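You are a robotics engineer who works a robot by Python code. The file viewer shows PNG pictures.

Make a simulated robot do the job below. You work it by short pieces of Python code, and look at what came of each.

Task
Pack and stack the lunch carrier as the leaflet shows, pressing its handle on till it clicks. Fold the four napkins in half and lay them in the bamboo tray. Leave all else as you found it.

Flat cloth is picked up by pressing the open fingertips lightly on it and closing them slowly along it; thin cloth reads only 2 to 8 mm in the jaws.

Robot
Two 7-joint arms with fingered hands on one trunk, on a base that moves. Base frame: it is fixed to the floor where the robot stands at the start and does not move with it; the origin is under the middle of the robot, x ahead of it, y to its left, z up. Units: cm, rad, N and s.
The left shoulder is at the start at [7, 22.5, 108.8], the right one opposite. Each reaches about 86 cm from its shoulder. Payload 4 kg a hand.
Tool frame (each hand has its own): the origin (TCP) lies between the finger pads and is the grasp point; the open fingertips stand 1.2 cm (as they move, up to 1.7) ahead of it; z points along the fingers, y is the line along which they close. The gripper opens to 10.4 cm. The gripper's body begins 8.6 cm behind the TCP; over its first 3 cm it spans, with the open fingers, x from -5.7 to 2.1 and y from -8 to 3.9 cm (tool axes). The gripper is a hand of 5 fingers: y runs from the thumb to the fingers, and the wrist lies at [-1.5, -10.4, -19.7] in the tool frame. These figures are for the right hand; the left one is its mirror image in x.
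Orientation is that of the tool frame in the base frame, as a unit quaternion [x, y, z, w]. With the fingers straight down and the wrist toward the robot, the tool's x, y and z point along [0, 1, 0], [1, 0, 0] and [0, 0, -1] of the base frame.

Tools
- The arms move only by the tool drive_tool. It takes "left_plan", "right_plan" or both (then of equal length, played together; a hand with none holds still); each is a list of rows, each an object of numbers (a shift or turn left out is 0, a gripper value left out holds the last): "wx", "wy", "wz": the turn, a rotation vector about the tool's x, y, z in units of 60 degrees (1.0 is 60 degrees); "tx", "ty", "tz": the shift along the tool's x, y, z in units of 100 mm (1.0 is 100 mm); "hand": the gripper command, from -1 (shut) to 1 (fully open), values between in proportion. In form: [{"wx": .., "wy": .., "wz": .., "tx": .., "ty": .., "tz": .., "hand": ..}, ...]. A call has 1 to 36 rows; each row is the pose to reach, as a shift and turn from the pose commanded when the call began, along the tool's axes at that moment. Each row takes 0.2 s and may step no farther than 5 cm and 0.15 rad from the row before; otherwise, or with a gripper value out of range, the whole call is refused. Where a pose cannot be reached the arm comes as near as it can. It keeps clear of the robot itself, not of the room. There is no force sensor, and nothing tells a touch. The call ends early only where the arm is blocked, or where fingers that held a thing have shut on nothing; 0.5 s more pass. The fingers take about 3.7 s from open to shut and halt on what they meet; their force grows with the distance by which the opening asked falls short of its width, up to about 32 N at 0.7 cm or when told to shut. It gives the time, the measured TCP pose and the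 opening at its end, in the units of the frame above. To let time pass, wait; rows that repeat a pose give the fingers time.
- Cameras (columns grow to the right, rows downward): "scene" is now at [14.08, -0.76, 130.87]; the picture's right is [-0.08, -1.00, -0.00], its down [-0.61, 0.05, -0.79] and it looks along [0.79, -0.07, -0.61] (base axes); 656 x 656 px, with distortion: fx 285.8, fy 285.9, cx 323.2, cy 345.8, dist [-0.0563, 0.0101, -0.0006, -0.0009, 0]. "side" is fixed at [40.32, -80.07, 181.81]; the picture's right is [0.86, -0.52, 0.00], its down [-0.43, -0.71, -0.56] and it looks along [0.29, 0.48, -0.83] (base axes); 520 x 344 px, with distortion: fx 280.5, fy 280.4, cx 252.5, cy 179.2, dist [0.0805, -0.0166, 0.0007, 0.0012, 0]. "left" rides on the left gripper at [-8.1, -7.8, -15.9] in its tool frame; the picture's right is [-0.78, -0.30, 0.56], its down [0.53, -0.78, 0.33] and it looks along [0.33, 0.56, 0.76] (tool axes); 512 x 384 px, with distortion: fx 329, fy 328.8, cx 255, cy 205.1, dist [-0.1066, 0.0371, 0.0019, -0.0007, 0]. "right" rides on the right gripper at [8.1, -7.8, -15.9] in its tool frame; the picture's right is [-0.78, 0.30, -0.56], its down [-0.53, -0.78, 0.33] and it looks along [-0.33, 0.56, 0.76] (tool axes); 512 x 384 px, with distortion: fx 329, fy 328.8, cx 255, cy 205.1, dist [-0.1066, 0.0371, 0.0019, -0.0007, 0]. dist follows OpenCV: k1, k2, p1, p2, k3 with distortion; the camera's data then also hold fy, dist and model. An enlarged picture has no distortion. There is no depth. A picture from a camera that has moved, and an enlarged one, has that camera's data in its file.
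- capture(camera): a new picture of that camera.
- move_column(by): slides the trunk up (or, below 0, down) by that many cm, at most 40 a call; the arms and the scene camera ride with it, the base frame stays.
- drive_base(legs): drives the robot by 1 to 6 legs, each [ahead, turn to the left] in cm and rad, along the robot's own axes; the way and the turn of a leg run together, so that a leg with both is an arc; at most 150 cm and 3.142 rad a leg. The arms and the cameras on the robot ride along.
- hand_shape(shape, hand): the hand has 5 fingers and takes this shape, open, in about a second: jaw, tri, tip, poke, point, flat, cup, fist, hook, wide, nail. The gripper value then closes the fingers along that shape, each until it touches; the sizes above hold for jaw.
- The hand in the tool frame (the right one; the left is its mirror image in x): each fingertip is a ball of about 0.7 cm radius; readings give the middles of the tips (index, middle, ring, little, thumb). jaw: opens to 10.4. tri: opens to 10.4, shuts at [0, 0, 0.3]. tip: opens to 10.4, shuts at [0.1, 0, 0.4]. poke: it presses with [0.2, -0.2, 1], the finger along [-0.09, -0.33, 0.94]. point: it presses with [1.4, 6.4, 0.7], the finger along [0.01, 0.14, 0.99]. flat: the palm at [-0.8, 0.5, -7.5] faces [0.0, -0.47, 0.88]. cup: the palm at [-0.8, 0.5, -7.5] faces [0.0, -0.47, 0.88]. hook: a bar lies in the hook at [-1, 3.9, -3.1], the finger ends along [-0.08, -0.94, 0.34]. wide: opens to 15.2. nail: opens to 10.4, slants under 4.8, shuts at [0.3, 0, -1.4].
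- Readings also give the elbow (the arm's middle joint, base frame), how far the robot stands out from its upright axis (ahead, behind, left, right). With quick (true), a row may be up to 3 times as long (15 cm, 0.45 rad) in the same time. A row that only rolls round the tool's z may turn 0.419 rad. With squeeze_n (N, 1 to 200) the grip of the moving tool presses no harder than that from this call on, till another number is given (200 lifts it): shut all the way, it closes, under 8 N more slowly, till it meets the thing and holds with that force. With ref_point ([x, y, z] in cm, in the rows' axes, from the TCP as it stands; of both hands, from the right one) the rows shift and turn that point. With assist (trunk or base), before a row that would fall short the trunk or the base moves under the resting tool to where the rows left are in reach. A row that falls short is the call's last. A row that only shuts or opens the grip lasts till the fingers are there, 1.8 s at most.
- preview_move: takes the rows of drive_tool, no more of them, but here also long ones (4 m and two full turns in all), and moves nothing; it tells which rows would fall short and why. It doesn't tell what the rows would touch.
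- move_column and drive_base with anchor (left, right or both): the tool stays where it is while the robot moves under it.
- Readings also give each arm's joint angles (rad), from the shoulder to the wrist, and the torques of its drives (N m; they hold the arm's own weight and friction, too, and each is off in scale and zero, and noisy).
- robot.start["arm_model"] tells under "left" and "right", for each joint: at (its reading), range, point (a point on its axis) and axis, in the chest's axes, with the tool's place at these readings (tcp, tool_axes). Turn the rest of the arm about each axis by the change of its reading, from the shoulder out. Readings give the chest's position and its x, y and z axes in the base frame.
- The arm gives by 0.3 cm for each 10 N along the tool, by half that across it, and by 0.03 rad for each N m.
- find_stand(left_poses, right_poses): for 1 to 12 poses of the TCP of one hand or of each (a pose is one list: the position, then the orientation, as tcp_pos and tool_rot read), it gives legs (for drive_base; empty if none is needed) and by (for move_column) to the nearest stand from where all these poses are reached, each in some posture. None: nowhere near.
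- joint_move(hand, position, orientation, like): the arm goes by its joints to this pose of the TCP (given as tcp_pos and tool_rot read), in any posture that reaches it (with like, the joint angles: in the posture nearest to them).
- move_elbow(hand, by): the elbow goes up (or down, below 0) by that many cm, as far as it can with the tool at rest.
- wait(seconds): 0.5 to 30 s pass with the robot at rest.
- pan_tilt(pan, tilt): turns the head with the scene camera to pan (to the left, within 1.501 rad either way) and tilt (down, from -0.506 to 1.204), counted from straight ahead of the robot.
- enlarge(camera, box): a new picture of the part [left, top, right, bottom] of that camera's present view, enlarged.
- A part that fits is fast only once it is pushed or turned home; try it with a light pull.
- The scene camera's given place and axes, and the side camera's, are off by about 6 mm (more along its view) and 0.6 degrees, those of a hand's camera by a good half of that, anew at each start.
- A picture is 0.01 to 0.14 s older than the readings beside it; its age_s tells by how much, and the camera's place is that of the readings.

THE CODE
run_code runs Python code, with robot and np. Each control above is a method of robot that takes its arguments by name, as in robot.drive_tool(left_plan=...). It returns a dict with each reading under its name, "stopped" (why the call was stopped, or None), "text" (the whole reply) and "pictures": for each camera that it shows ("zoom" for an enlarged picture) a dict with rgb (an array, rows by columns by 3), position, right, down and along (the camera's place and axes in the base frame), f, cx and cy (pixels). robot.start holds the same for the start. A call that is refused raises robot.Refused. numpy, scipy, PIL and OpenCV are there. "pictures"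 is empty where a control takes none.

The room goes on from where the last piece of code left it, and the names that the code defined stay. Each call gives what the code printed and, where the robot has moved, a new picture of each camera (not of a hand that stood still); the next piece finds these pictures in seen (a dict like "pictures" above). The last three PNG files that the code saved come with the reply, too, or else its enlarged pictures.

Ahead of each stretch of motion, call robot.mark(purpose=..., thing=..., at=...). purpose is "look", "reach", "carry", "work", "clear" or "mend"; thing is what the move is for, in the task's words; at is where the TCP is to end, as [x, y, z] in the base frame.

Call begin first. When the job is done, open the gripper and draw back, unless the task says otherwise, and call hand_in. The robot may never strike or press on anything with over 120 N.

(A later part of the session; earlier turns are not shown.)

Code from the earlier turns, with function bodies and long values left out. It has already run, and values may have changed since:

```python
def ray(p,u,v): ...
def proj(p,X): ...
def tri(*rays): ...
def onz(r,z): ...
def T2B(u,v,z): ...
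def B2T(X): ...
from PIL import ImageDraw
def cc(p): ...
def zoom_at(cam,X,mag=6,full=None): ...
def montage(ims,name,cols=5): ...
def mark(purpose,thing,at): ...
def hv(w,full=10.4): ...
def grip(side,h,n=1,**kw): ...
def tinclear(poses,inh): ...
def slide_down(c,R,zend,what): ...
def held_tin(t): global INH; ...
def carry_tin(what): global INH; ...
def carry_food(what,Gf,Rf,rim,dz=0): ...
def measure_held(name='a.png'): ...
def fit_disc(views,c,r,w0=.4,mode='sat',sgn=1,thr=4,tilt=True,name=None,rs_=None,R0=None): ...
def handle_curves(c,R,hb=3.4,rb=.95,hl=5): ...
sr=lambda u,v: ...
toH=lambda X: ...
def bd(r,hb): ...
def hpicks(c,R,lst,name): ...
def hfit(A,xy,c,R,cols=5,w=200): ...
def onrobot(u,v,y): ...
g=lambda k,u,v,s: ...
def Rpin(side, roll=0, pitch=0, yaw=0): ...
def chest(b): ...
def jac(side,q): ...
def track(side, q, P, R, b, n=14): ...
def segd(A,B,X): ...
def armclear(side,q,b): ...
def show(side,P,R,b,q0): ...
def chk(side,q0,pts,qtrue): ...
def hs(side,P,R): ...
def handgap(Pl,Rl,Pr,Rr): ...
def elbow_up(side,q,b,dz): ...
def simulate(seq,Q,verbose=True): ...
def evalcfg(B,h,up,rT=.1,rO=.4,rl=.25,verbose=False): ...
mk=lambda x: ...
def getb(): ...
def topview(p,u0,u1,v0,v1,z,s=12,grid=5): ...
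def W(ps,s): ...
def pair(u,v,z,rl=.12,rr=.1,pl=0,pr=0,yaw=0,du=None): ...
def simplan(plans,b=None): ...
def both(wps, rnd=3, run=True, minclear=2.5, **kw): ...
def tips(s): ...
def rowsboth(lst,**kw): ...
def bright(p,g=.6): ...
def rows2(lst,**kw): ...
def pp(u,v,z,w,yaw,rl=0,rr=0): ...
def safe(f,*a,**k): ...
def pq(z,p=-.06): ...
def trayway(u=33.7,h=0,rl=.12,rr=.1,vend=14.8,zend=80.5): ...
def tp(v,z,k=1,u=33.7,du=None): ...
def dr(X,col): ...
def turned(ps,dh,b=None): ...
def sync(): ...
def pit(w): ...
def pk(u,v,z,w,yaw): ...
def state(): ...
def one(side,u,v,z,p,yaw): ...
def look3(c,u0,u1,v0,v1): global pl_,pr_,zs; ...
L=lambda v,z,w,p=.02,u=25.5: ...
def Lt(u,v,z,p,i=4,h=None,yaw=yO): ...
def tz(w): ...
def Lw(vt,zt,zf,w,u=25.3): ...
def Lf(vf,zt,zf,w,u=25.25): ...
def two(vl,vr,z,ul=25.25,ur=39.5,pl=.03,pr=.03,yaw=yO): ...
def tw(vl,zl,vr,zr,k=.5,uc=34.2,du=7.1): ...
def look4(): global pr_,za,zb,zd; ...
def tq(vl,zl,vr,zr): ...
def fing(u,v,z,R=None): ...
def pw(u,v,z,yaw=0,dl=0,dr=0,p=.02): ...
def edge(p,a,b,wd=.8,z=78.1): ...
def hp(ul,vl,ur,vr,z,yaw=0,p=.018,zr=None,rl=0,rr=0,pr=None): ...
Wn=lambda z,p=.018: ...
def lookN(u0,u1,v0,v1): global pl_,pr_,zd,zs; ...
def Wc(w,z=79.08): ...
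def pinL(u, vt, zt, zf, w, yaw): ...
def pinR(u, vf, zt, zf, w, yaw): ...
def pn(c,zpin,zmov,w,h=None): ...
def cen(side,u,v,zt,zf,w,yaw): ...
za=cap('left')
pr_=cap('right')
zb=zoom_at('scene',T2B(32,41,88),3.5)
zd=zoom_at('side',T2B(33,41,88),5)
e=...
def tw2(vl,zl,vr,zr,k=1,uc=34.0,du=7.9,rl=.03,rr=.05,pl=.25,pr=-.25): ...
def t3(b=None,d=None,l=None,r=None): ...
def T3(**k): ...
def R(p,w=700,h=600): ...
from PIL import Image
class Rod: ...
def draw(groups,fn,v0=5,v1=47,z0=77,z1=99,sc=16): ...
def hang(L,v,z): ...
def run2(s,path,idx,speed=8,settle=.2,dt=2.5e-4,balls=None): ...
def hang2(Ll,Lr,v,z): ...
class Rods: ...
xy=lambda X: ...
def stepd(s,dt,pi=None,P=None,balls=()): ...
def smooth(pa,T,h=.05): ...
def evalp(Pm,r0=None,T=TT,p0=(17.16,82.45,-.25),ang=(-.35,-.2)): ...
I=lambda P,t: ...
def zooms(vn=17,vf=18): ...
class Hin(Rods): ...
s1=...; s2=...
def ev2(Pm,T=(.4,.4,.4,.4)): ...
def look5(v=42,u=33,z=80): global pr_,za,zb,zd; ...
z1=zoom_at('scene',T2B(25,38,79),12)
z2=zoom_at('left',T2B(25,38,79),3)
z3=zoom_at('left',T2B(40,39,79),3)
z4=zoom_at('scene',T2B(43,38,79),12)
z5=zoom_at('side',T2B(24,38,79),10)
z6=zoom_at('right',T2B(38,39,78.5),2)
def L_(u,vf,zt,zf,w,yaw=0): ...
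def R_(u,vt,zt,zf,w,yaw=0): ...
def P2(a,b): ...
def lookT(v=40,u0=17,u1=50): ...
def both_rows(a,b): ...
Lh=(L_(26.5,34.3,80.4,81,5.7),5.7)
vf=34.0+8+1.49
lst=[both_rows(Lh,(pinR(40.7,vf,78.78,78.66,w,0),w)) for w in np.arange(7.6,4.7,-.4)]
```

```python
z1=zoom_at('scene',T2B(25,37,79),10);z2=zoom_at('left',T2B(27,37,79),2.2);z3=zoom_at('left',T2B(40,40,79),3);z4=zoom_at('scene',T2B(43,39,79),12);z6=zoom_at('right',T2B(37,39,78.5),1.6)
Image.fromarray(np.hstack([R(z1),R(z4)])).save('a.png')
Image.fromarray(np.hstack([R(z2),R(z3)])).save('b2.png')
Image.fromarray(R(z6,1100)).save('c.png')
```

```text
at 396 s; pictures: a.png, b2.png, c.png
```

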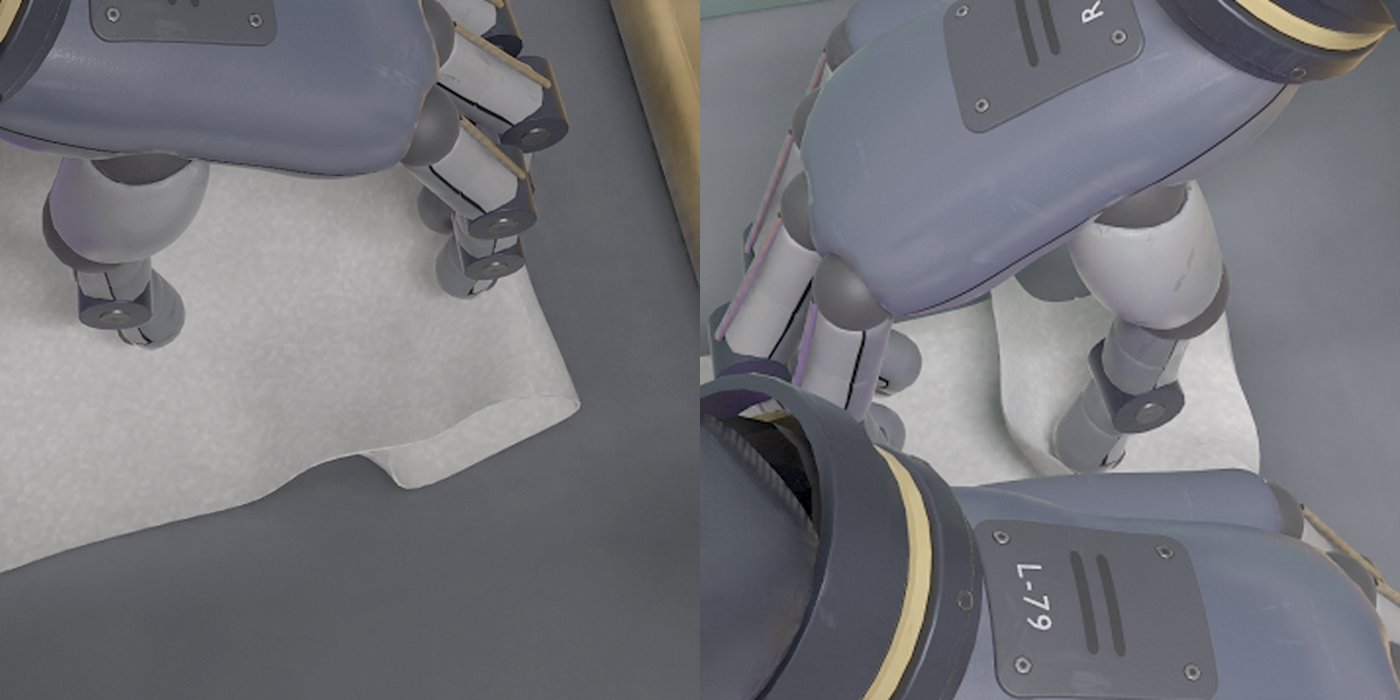

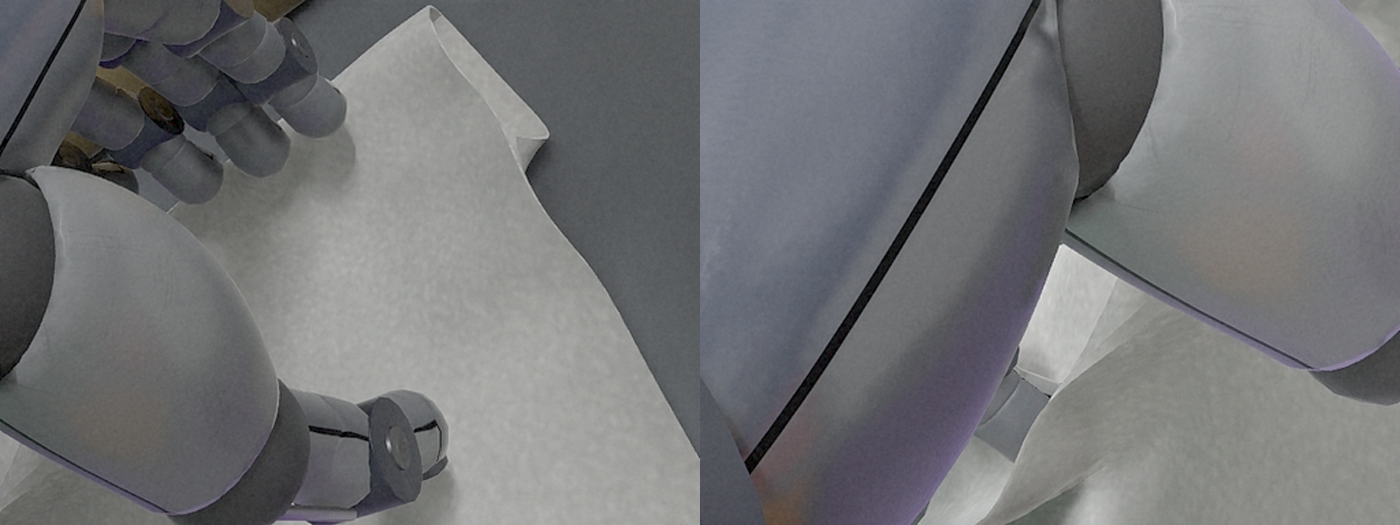

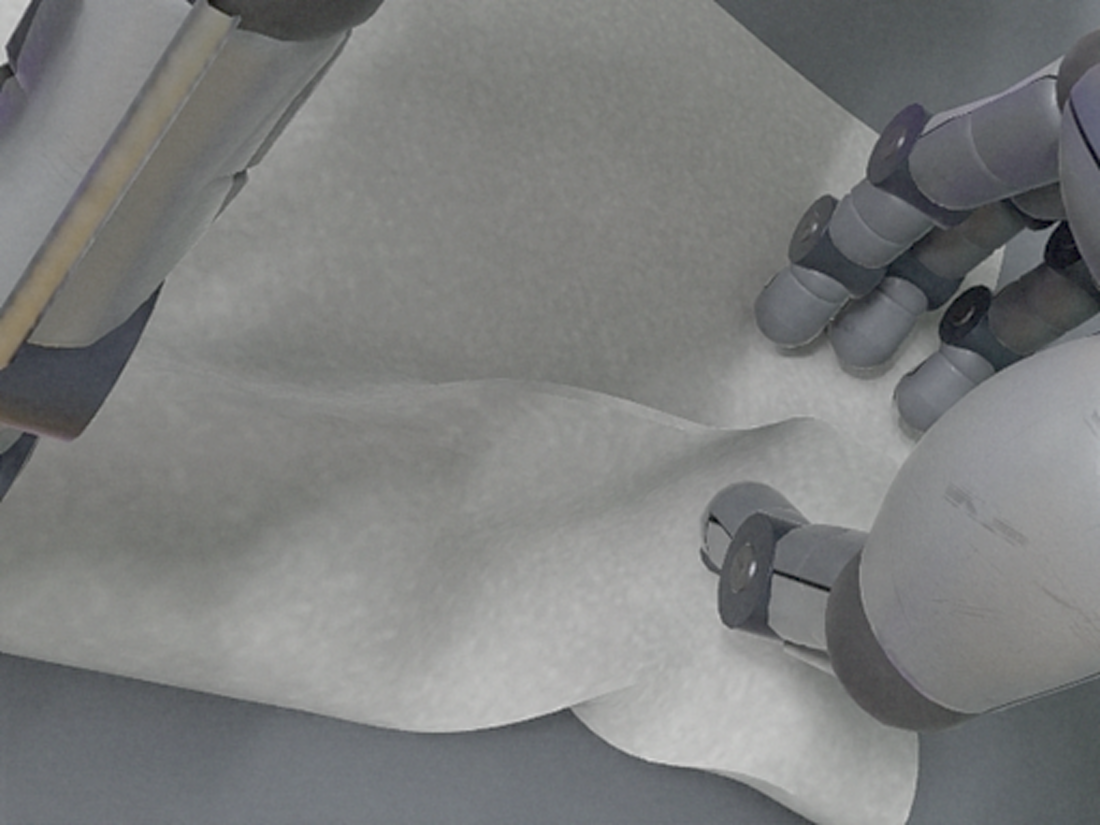

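```python
s6=1100/z6['rgb'].shape[1];s4=700/z4['rgb'].shape[1];s3=700/z3['rgb'].shape[1]
for p in((890,462),(805,418),(735,428),(620,398),(520,380),(300,398)):
    r_=ray(cc(z6),p[0]/s6,p[1]/s6)
    print(p,[(B2T(onz(r_,z)).round(1).tolist(),(proj(cc(z4),onz(r_,z))[0]*s4+[700,0]).round(0).tolist(),(proj(cc(z3),onz(r_,z))[0]*s3+[700,0]).round(0).tolist()) for z in(79,80,81)])
for p in((717,0),(800,75),(875,130)): print(B2T(onz(ray(cc(z6),p[0]/s6,p[1]/s6),78.1)).round(2))
```

```text
(890, 462) [([42.9, 40.9, 79.0], [968.0, 371.0], [963.0, 595.0]), ([42.2, 40.4, 80.0], [993.0, 365.0], [939.0, 555.0]), ([41.5, 39.9, 81.0], [1019.0, 359.0], [914.0, 513.0])]
(805, 418) [([40.9, 40.8, 79.0], [988.0, 443.0], [1029.0, 553.0]), ([40.3, 40.3, 80.0], [1013.0, 434.0], [1002.0, 514.0]), ([39.8, 39.8, 81.0], [1038.0, 424.0], [973.0, 473.0])]
(735, 428) [([39.6, 40.0, 79.0], [1036.0, 483.0], [1071.0, 482.0]), ([39.2, 39.5, 80.0], [1058.0, 471.0], [1042.0, 446.0]), ([38.7, 39.1, 81.0], [1081.0, 459.0], [1012.0, 408.0])]
(620, 398) [([37.5, 39.4, 79.0], [1078.0, 559.0], [1144.0, 411.0]), ([37.2, 39.0, 80.0], [1098.0, 543.0], [1112.0, 377.0]), ([36.9, 38.6, 81.0], [1119.0, 527.0], [1078.0, 342.0])]
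(520, 380) [([35.9, 38.9, 79.0], [1116.0, 617.0], [1200.0, 348.0]), ([35.7, 38.5, 80.0], [1135.0, 598.0], [1165.0, 317.0]), ([35.5, 38.1, 81.0], [1154.0, 578.0], [1128.0, 284.0])]
(300, 398) [([33.3, 37.1, 79.0], [1220.0, 707.0], [1287.0, 202.0]), ([33.3, 36.9, 80.0], [1233.0, 683.0], [1249.0, 178.0]), ([33.2, 36.6, 81.0], [1247.0, 658.0], [1209.0, 151.0])]
[36.22 48.55 78.1 ]
[38.6  48.24 78.1 ]
[40.76 48.26 78.1 ]
at 396 s; pictures: none, as the robot has not moved
```

```python
Lw=lambda zt,zf,w,vf=31.7:(L_(26.3,vf,zt,zf,w),w)
Rw=lambda vt,zt,zf,w:(R_(40.9,vt,zt,zf,w),w)
lst=[both_rows(Lw(80.4,81,6.2,33.5),Rw(37.3,79.7,79.6,4.8)),both_rows(Lw(80.3,80.9,6.7,32.5),Rw(36.6,80.6,80.5,5.7)),both_rows(Lw(80.1,80.6,7,31.8),Rw(35.7,81,80.9,6.6)),both_rows(Lw(79.8,80.2,7),Rw(34.9,80.9,80.9,7.5)),both_rows(Lw(79.4,79.7,7),Rw(34.5,80.2,80.5,8.4)),
     both_rows(Lw(79,79.3,7),Rw(34.5,79.3,79.9,8.6)),both_rows(Lw(78.6,79.05,7),Rw(34.5,78.75,79.6,8.6))]
lst+=[both_rows(Lw(78.58,79.05,7-2.4*t),Rw(34.5+3.8*t,78.68,79.6,8.6)) for t in np.linspace(0,1,8)[1:]]
mark('work','white napkin, raise a ridge on its middle line',T2B(40.9,43.4,79.5))
safe(rows2,lst)
lookT();state()
def zoomN(vn=37,vf=39,un=25,uf=43):
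    global z1,z2,z3,z4,z6
    z1=zoom_at('scene',T2B(un,vn,79),10);z2=zoom_at('left',T2B(un+2,vn,79),2.2);z3=zoom_at('left',T2B(uf-3,vf+1,79),3);z4=zoom_at('scene',T2B(uf,vf,79),12);z6=zoom_at('right',T2B(uf-6,vf,78.5),1.6)
    Image.fromarray(np.hstack([R(z1),R(z4)])).save('a.png')
    Image.fromarray(np.hstack([R(z2),R(z6)])).save('b2.png')
zoomN()
```

```text
left t 399.0 at [82.71 15.92 79.52] err [ 0.002 -0.003  0.36 ] rot err [ 0.013 -0.002  0.006] open 4.48 q [0.963, 0.305, -1.585, 1.494, 1.29, -0.651, -0.438] chest z 124.52
right t 399.0 at [95.03 27.42 79.7 ] err [-0.074 -0.094  0.254] rot err [-0.008  0.003 -0.004] open 8.51 q [1.016, 0.264, -1.36, 0.897, 1.871, -0.955, -1.311] chest z 124.52
left open 4.48 tcp [26.3  34.72 79.52] tips [[25.76, 31.59, 79.38], [27.38, 31.7, 79.43], [26.44, 37.87, 78.93]] tq [ 7.65 -1.17  1.89 -3.91 -0.12 -0.35 -0.09]
right open 8.51 tcp [40.81 43.29 79.7 ] tips [[40.19, 48.31, 79.81], [41.89, 48.33, 79.81], [40.78, 38.38, 78.82]] tq [ 6.51 -2.31  0.92 -0.68  0.82 -0.19 -0.04]
at 399 s; pictures: scene, right, left, side, t.png, a.png, b2.png
```

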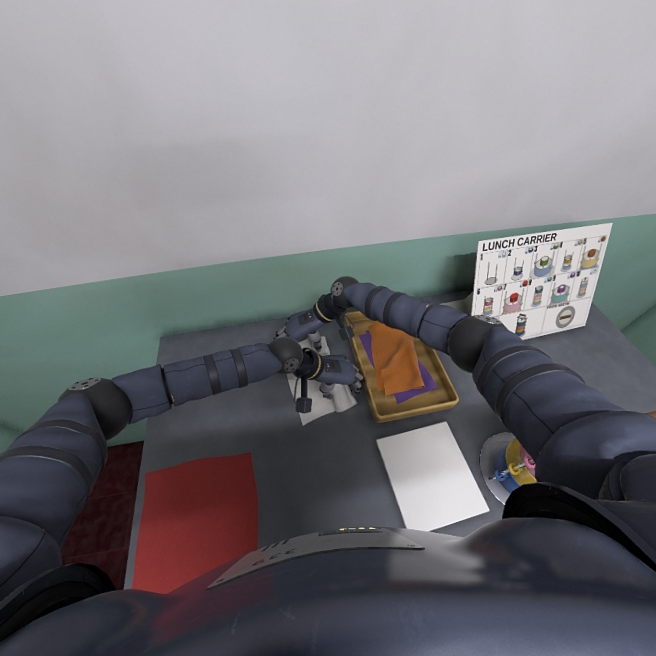

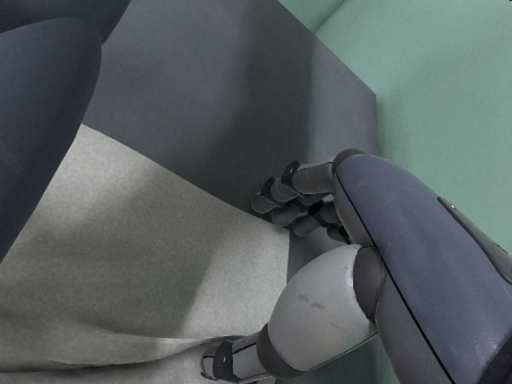

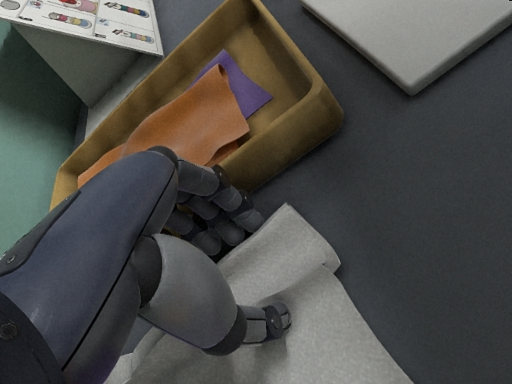

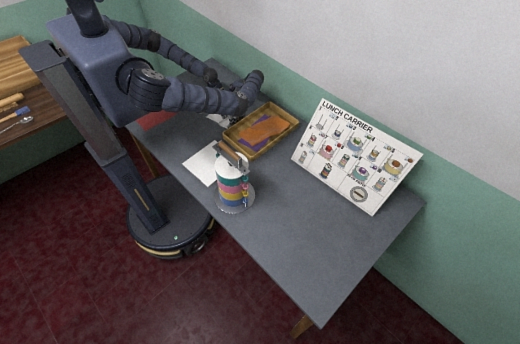

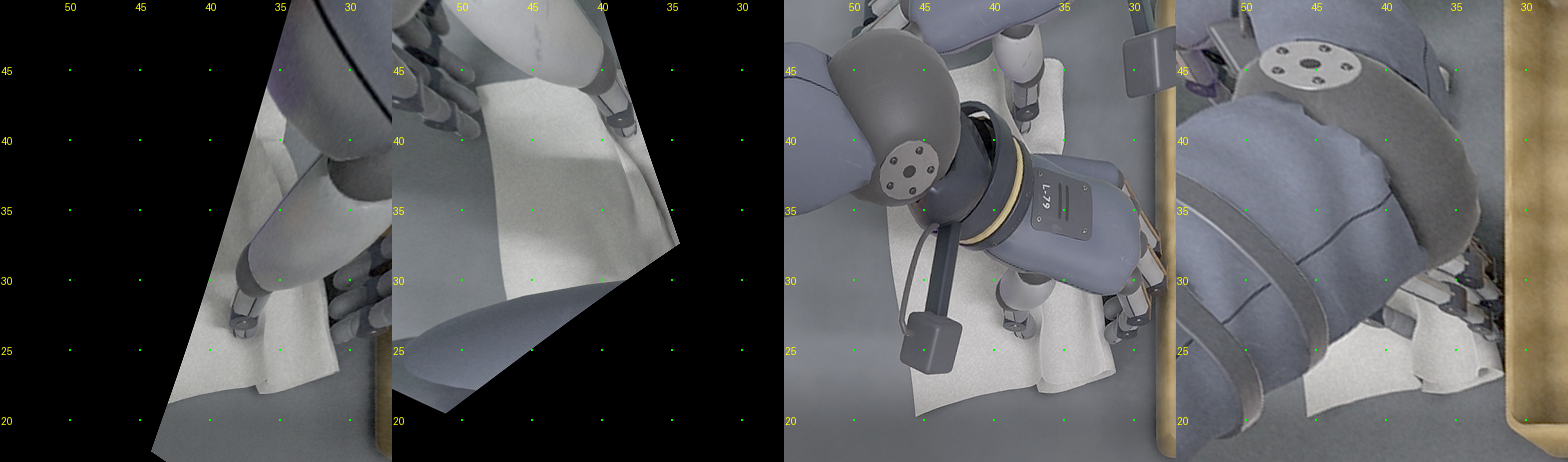

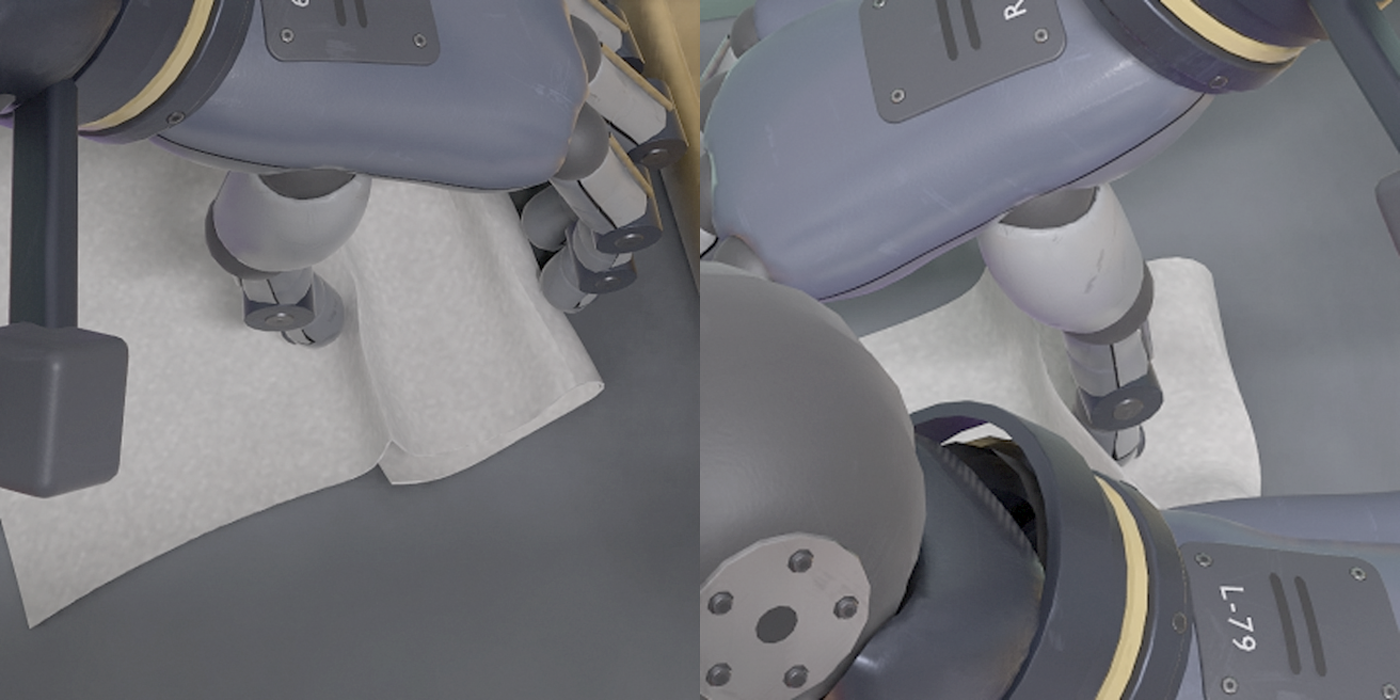

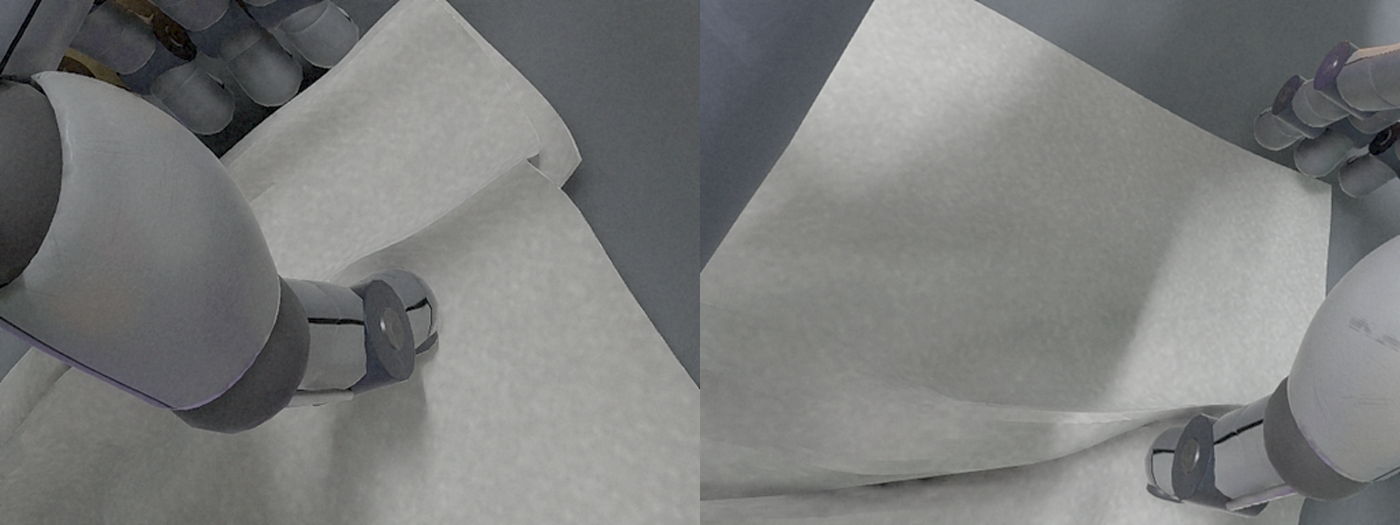

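```python
z6=zoom_at('right',T2B(36,38,78.5),1.5);z3=zoom_at('left',T2B(38,38,79),2.2);z5=zoom_at('side',T2B(26,36,79),8)
def ov(p,w,zs=(78.2,),us=range(20,48,2),vs=range(32,50,2)):
    im=Image.fromarray(R(p,w));d=ImageDraw.Draw(im);s=w/p['rgb'].shape[1]
    for u in us:
        for v in vs:
            x,y=proj(cc(p),T2B(u,v,zs[0]))[0]*s;d.ellipse([x-1.5,y-1.5,x+1.5,y+1.5],fill=(255,0,0))
            if u%4==0 and v%4==0: d.text((x+3,y),f'{u},{v}',fill=(200,0,0))
    return im
ov(z6,1200).save('a.png');ov(z3,1100).save('b2.png');ov(z5,1000).save('c.png')
s1=700/z1['rgb'].shape[1];s2=700/z2['rgb'].shape[1]
X_,e=tri(ray(cc(z1),391/s1,441/s1),ray(cc(z2),528/s2,159/s2));print('near crest',B2T(X_).round(2),e)
print('near corner',B2T(onz(ray(cc(z1),30/s1,628/s1),78.1)).round(2))
```

```text
Traceback (most recent call last):
  File "code196", line 9, in <module>
    ov(z6,1200).save('a.png');ov(z3,1100).save('b2.png');ov(z5,1000).save('c.png')
                              ~~^^^^^^^^^
  File "code196", line 3, in ov
    im=Image.fromarray(R(p,w));d=ImageDraw.Draw(im);s=w/p['rgb'].shape[1]
                       ~^^^^^
  File "code174", line 2, in R
    def R(p,w=700,h=600): return cv2.resize(bright(p)['rgb'] if isinstance(bright(p),dict) else bright(p),(w,int(w*p['rgb'].shape[0]/p['rgb'].shape[1])),interpolation=cv2.INTER_CUBIC)
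                                                                           ~~~~~~^^^
  File "code97", line 2, in bright
    q=dict(p);q['rgb']=(255*(p['rgb']/255.)**g).astype(np.uint8);return q
TypeError: 'NoneType' object is not iterable
at 399 s; pictures: a.png
```

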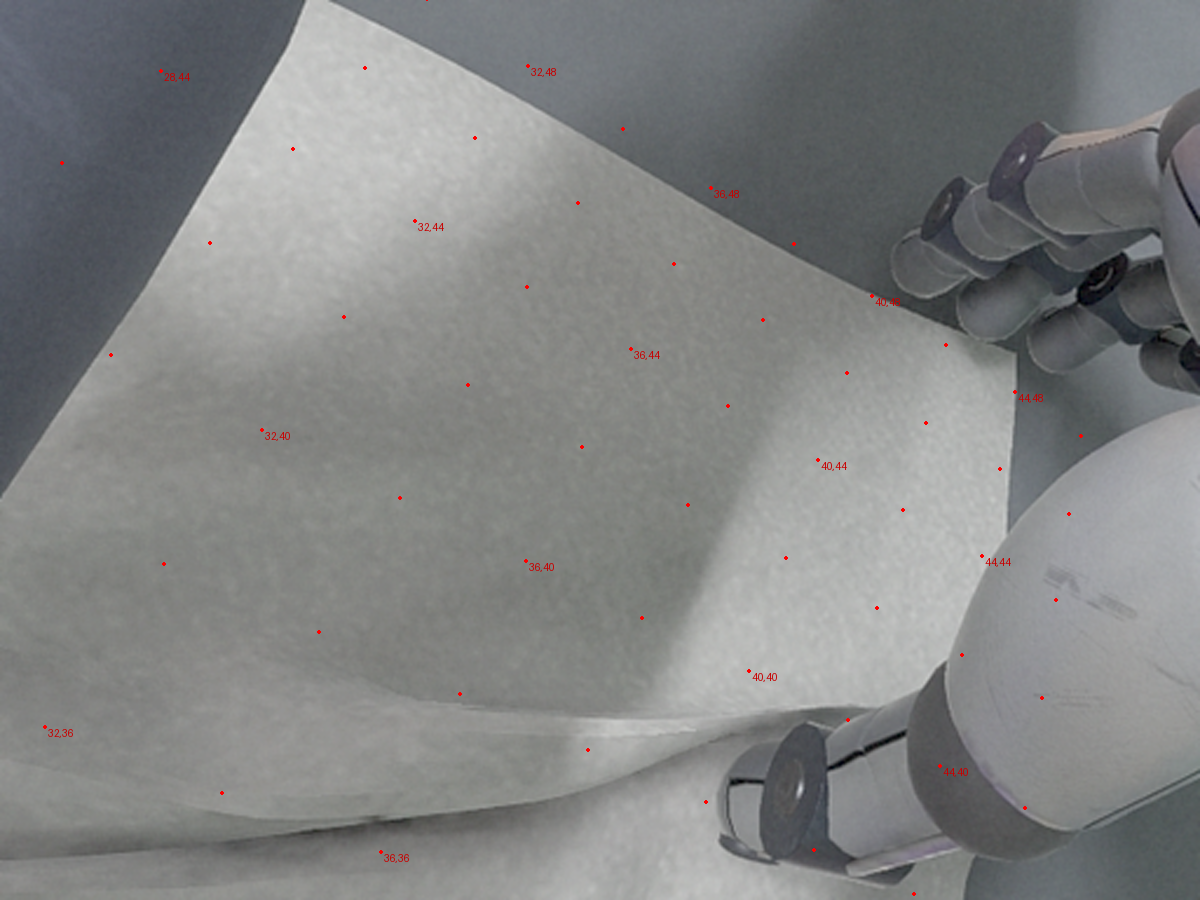

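```python
Lk=Lw(78.6,79.05,4.6)
Rw=lambda vt,zt,zf,w=8.6,u=40.9:(R_(u,vt,zt,zf,w),w)
lst=[both_rows(Lk,Rw(*a)) for a in((38,79.8,80.3),(38.3,81.3,81.6),(40.2,82,82.3),(42.6,81.4,81.9),(43.6,80,80.7),(43.7,79,79.8),(43.7,78.55,79.4),(44.2,78.55,79.4),(45,78.55,79.4),(45.9,78.55,79.4),(46.8,78.55,79.4),(47.5,78.55,79.4),(47.6,79.3,80),(47,80.3,81))]
o=simplan({s:[(*W(ps,s),0) for ps,h in lst] for s in('left','right')})
mark('mend','white napkin, flatten the off-centre ridge',T2B(40.9,52,81))
safe(rows2,lst)
lookT(42);state()
```

```text
sim left clear 42.4 margin (0.7, 2) j6min 0.64 err 0.0 q [ 0.96  0.3  -1.58  1.48  1.32 -0.64 -0.48]
  sim right clear 9.4 margin (0.42, 2) j6min 0.91 err 0.0 q [ 1.06  0.06 -1.4   0.78  1.82 -0.91 -1.2 ]
  hand gap -1.5
left t 402.9 at [82.71 15.98 79.52] err [0.002 0.057 0.35 ] rot err [ 0.01  -0.002  0.006] open 4.51 q [0.963, 0.305, -1.585, 1.497, 1.288, -0.653, -0.435] chest z 124.49
right t 402.9 at [93.25 35.91 80.97] err [ 0.02  -0.1    0.015] rot err [-0.     0.    -0.004] open 8.53 q [1.068, 0.075, -1.426, 0.801, 1.838, -0.895, -1.192] chest z 124.49
left open 4.51 tcp [26.31 34.78 79.52] tips [[25.77, 31.65, 79.38], [27.39, 31.76, 79.43], [26.24, 37.73, 78.98]] tq [ 7.92 -1.58  1.8  -3.52 -0.08 -0.25 -0.13]
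right open 8.53 tcp [40.9  51.97 80.97] tips [[40.28, 56.99, 81.0], [41.98, 57.0, 81.02], [40.88, 46.95, 80.22]] tq [ 9.37 -3.41  1.39 -0.93  0.74 -0.22 -0.03]
at 403 s; pictures: scene, right, side, b.png, d.png, t.png
```

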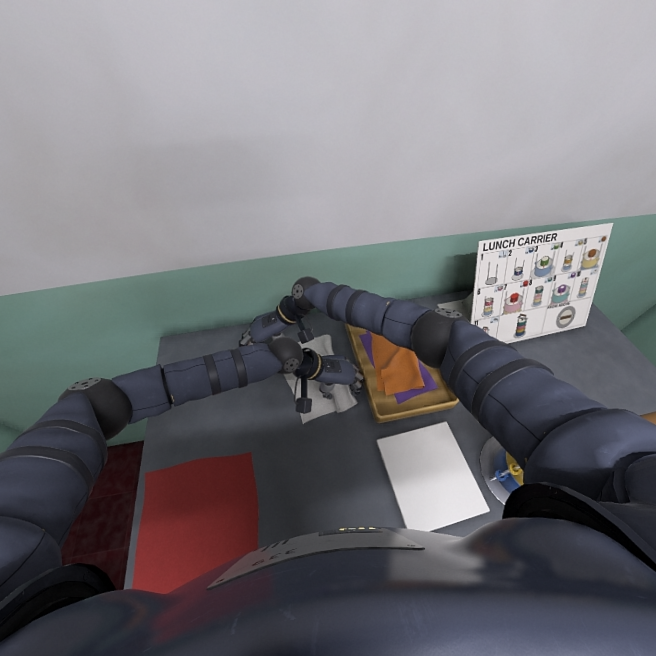

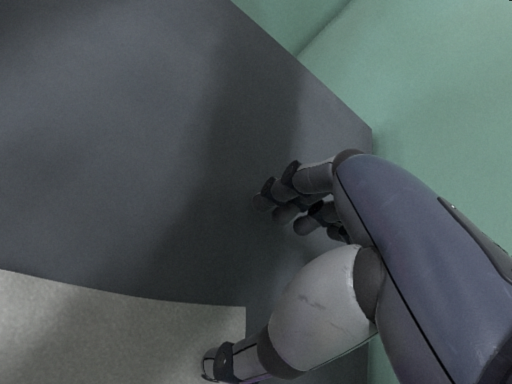

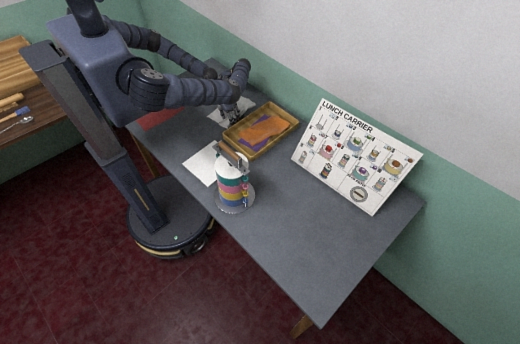

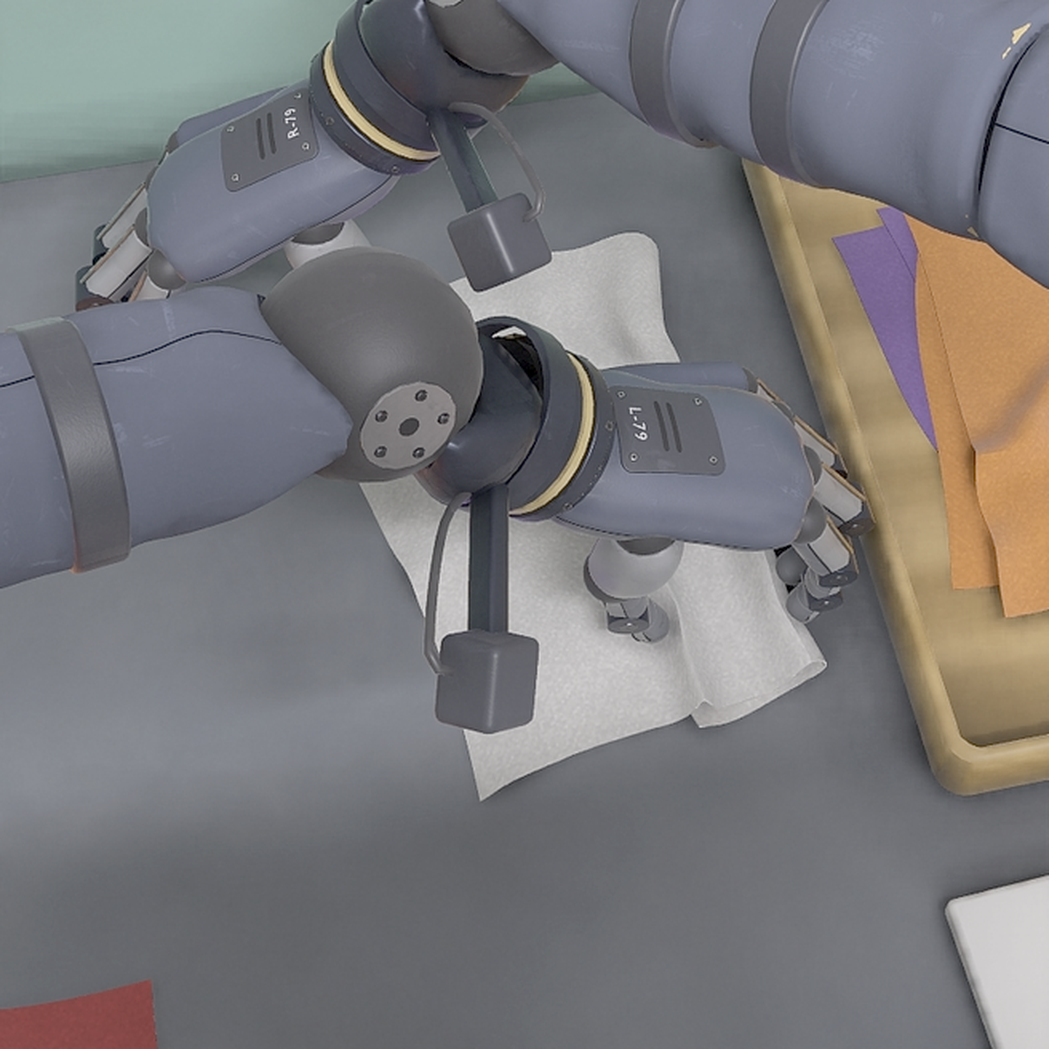

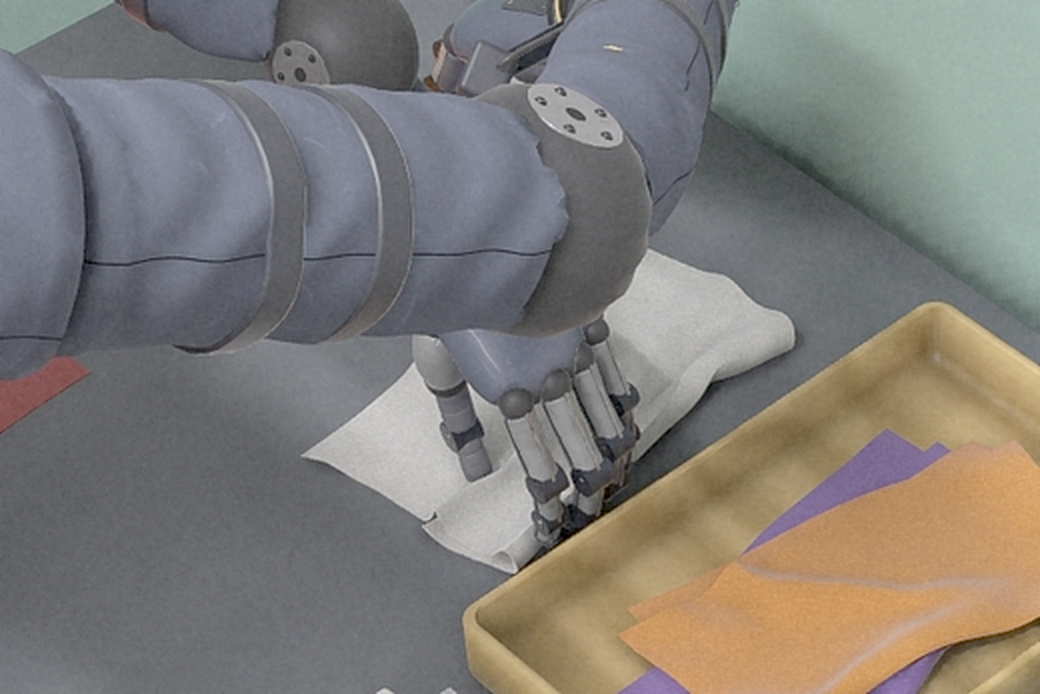

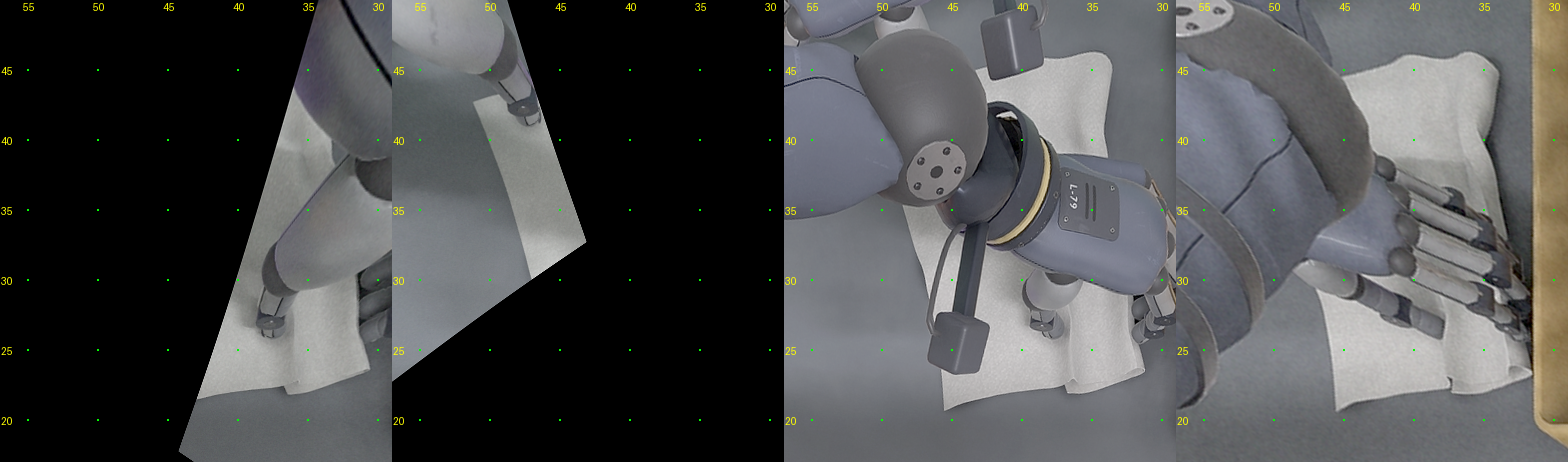

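```python
Rw=lambda u,vt,zt,zf,w=8.6:(R_(u,vt,zt,zf,w),w)
lst=[both_rows(Lk,Rw(*a)) for a in((41.3,45.3,80.6,81.3),(41.5,43,80.4,81.1),(41.5,41.8,79.5,80.3),(41.5,41.7,78.9,79.7),(41.5,41.7,78.52,79.4),(41.6,41.2,78.52,79.4),(41.7,40.5,78.52,79.4),(41.85,39.7,78.52,79.4),(42,38.9,78.52,79.4),(42.1,38.3,78.52,79.4))]
o=simplan({s:[(*W(ps,s),0) for ps,h in lst] for s in('left','right')})
mark('work','white napkin, raise a ridge on its middle line',T2B(42.1,43.3,79.4))
safe(rows2,lst)
lookT(41);state();zoomN(36,37,25,43)
```

```text
  sim left clear 42.4 margin (0.7, 2) j6min 0.64 err 0.0 q [ 0.96  0.3  -1.58  1.48  1.31 -0.64 -0.47]
  sim right clear 10.1 margin (0.51, 2) j6min 0.92 err 0.0 q [ 1.03  0.21 -1.36  0.78  1.91 -0.98 -1.39]
  hand gap 0.1
left t 405.4 at [82.67 16.   79.51] err [-0.038  0.077  0.34 ] rot err [ 0.01  -0.002  0.008] open 4.51 q [0.963, 0.305, -1.585, 1.496, 1.288, -0.651, -0.436] chest z 124.49
right t 405.4 at [96.16 28.   79.6 ] err [-0.115  0.228  0.334] rot err [-0.006 -0.002 -0.002] open 8.56 q [1.021, 0.215, -1.33, 0.801, 1.871, -0.983, -1.358] chest z 124.49
left open 4.51 tcp [26.28 34.8  79.51] tips [[25.74, 31.68, 79.37], [27.36, 31.79, 79.42], [26.2, 37.76, 78.97]] tq [ 8.08 -1.48  2.64 -2.96  0.21 -0.17 -0.02]
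right open 8.56 tcp [42.04 43.62 79.6 ] tips [[41.41, 48.64, 79.69], [43.11, 48.65, 79.71], [42.15, 38.54, 78.82]] tq [ 6.29  1.23 -0.43 -3.19 -0.26 -0.4  -0.2 ]
at 405 s; pictures: scene, right, side, t.png, a.png, b2.png
```

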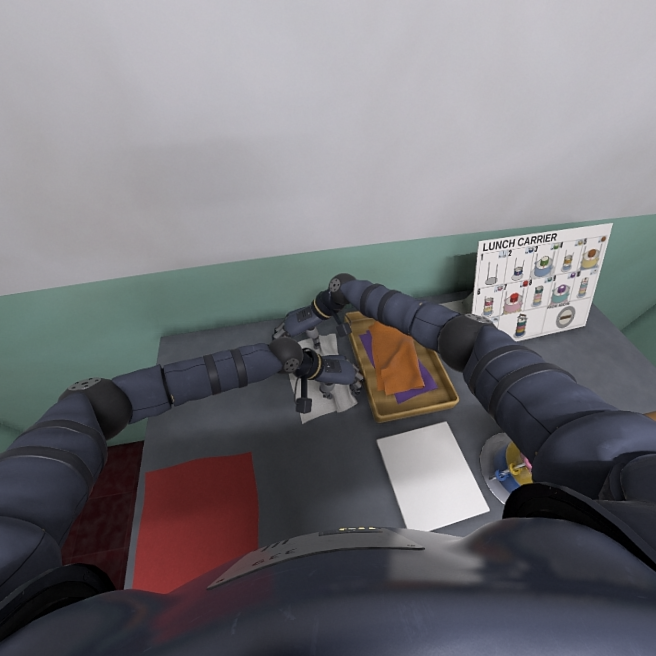

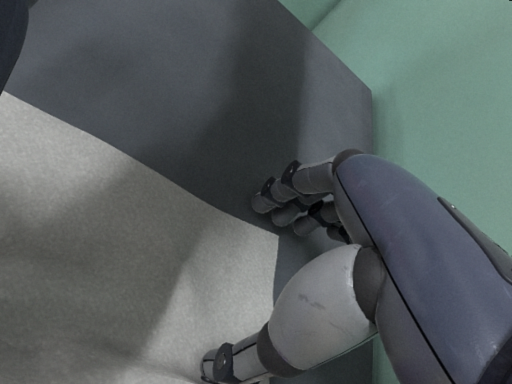

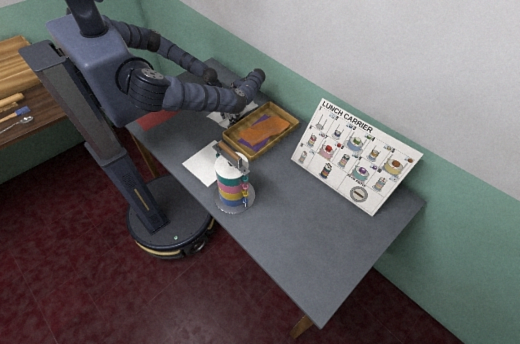

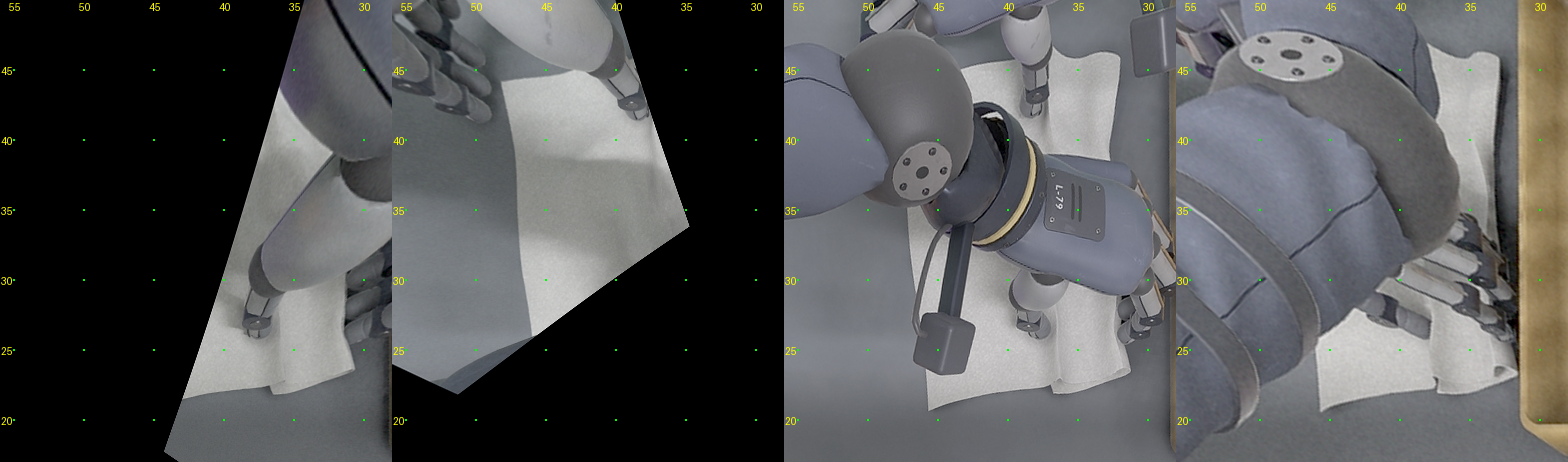

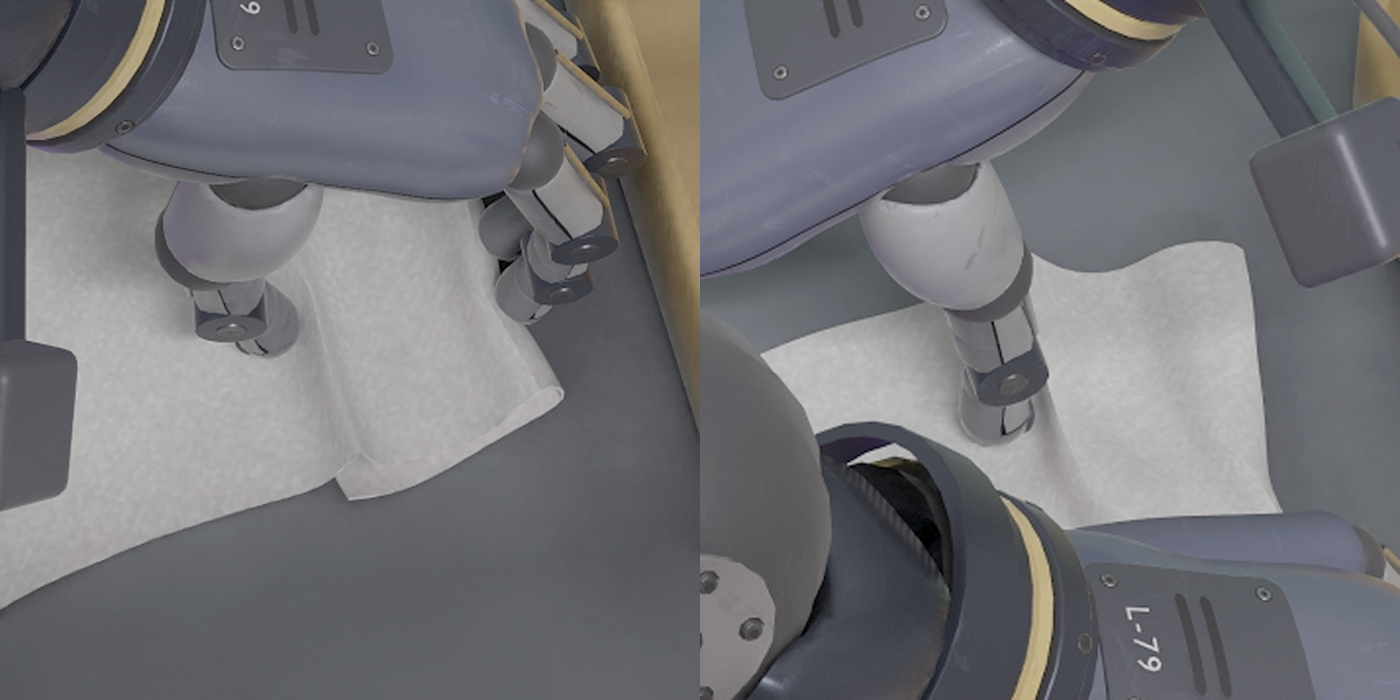

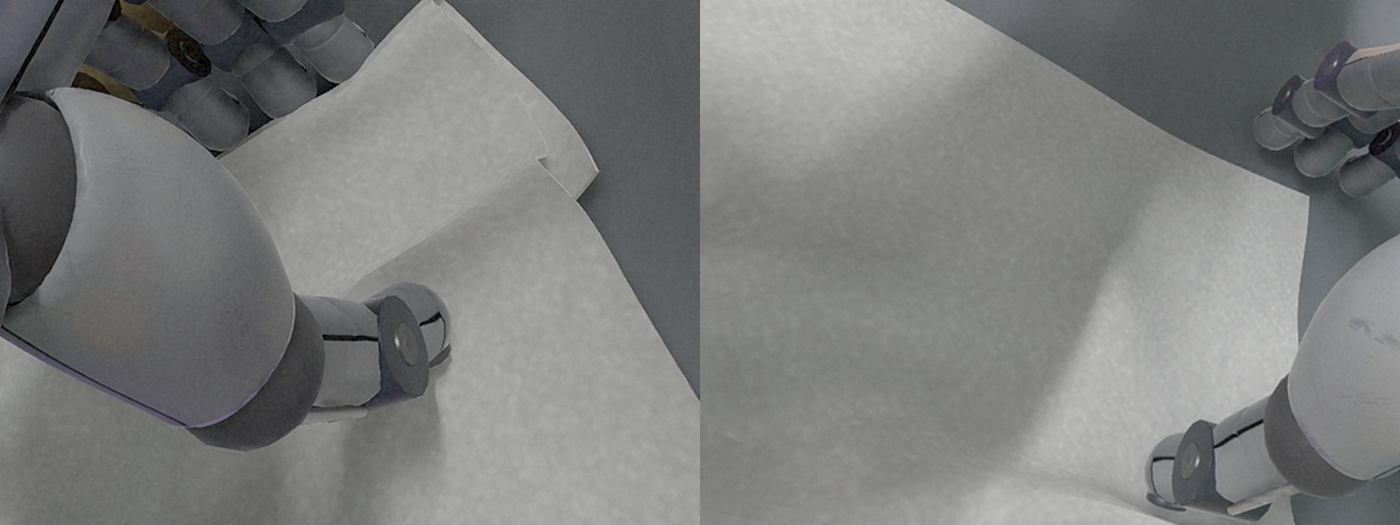

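```python
s1=700/z1['rgb'].shape[1];s2=700/z2['rgb'].shape[1];s4=700/z4['rgb'].shape[1]
X_,e=tri(ray(cc(z1),357/s1,452/s1),ray(cc(z2),543/s2,156/s2));print('near crest',B2T(X_).round(2),e)
print([B2T(onz(ray(cc(z1),x/s1,y/s1),79.9)).round(1) for x,y in((340,390),(322,320),(305,270))],[B2T(onz(ray(cc(z4),x/s4,y/s4),79.8)).round(1) for x,y in((335,260),(345,350),(360,430),(385,490))])
```

```text
near crest [22.26 36.57 79.84] [0.05, 0.05]
[array([23.8, 36.6, 79.9]), array([25.6, 36.6, 79.9]), array([26.9, 36.8, 79.9])] [array([45.2, 37. , 79.8]), array([42.7, 37.2, 79.8]), array([40.5, 37.3, 79.8]), array([38.8, 37.1, 79.8])]
at 405 s; pictures: none, as the robot has not moved
```

```python
def Lt(vt,zt,zf,w,u=26): return (pinL(u,vt,zt,zf,w,0),w)
def Cs(side,u,v,z,p,w): return ((np.array([u,v,z]),Rpin(side,0,p,0)),w)
Ls=[Lt(38,79.2,79.7,4.6,26.3),Lt(38.2,79.8,80.3,4.6,26.2),Lt(38.5,80.3,80.7,4.4),Lt(38.7,80.4,80.7,3.9),Lt(38.7,80.1,80.35,3.3),Lt(38.6,79.5,79.7,2.8),Lt(38.6,78.98,79.15,2.5)]
Rs=[Rw(42,38.7,79.6,80.3,7.9),Rw(41.9,38.6,80.9,81.3,7),Rw(41.7,37.4,81.3,81.4,6.1),Rw(41.5,35.9,81.1,81,5.2),Rw(41.4,35,80.4,80.2,4.3),Rw(41.4,34.9,79.6,79.4,3.4),Rw(41.4,35,79.12,78.98,2.9)]
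lst=[both_rows(a,b) for a,b in zip(Ls,Rs)]
lst+=[both_rows(Cs('left',26,36.6,79.32,.05,wl),Cs('right',41.4,37.2,79.34,0,wr)) for wl,wr in((2,2.3),(1.4,1.6),(.8,.9),(0,0),(0,0),(0,0))]
mark('reach','white napkin',T2B(26,36.6,79.3))
safe(rows2,lst,squeeze_n=12)
state();zoomN(36,37,25,43)
```

```text
left t 409.4 at [81.98 17.73 79.33] err [-0.031  0.036  0.01 ] rot err [ 0.002 -0.002  0.006] open 0.89 q [0.97, 0.344, -1.59, 1.541, 1.264, -0.684, -0.407] chest z 124.47
right t 409.4 at [96.92 21.52 79.33] err [-0.    -0.076 -0.01 ] rot err [-0.002  0.004 -0.005] open 0.65 q [1.049, 0.351, -1.398, 0.929, 1.833, -1.002, -1.293] chest z 124.47
left open 0.89 tcp [25.98 36.64 79.33] tips [[25.41, 35.54, 79.17], [27.14, 35.54, 78.95], [25.85, 36.96, 79.29]] tq [10.18 -0.14  4.85 -2.84  0.21 -0.14 -0.08]
right open 0.65 tcp [41.38 37.13 79.33] tips [[40.81, 38.02, 78.96], [42.43, 37.78, 79.15], [41.26, 36.72, 79.33]] tq [ 9.   -0.13  1.47 -1.09  0.54 -0.28  0.03]
at 410 s; pictures: scene, right, left, side, a.png, b2.png
```

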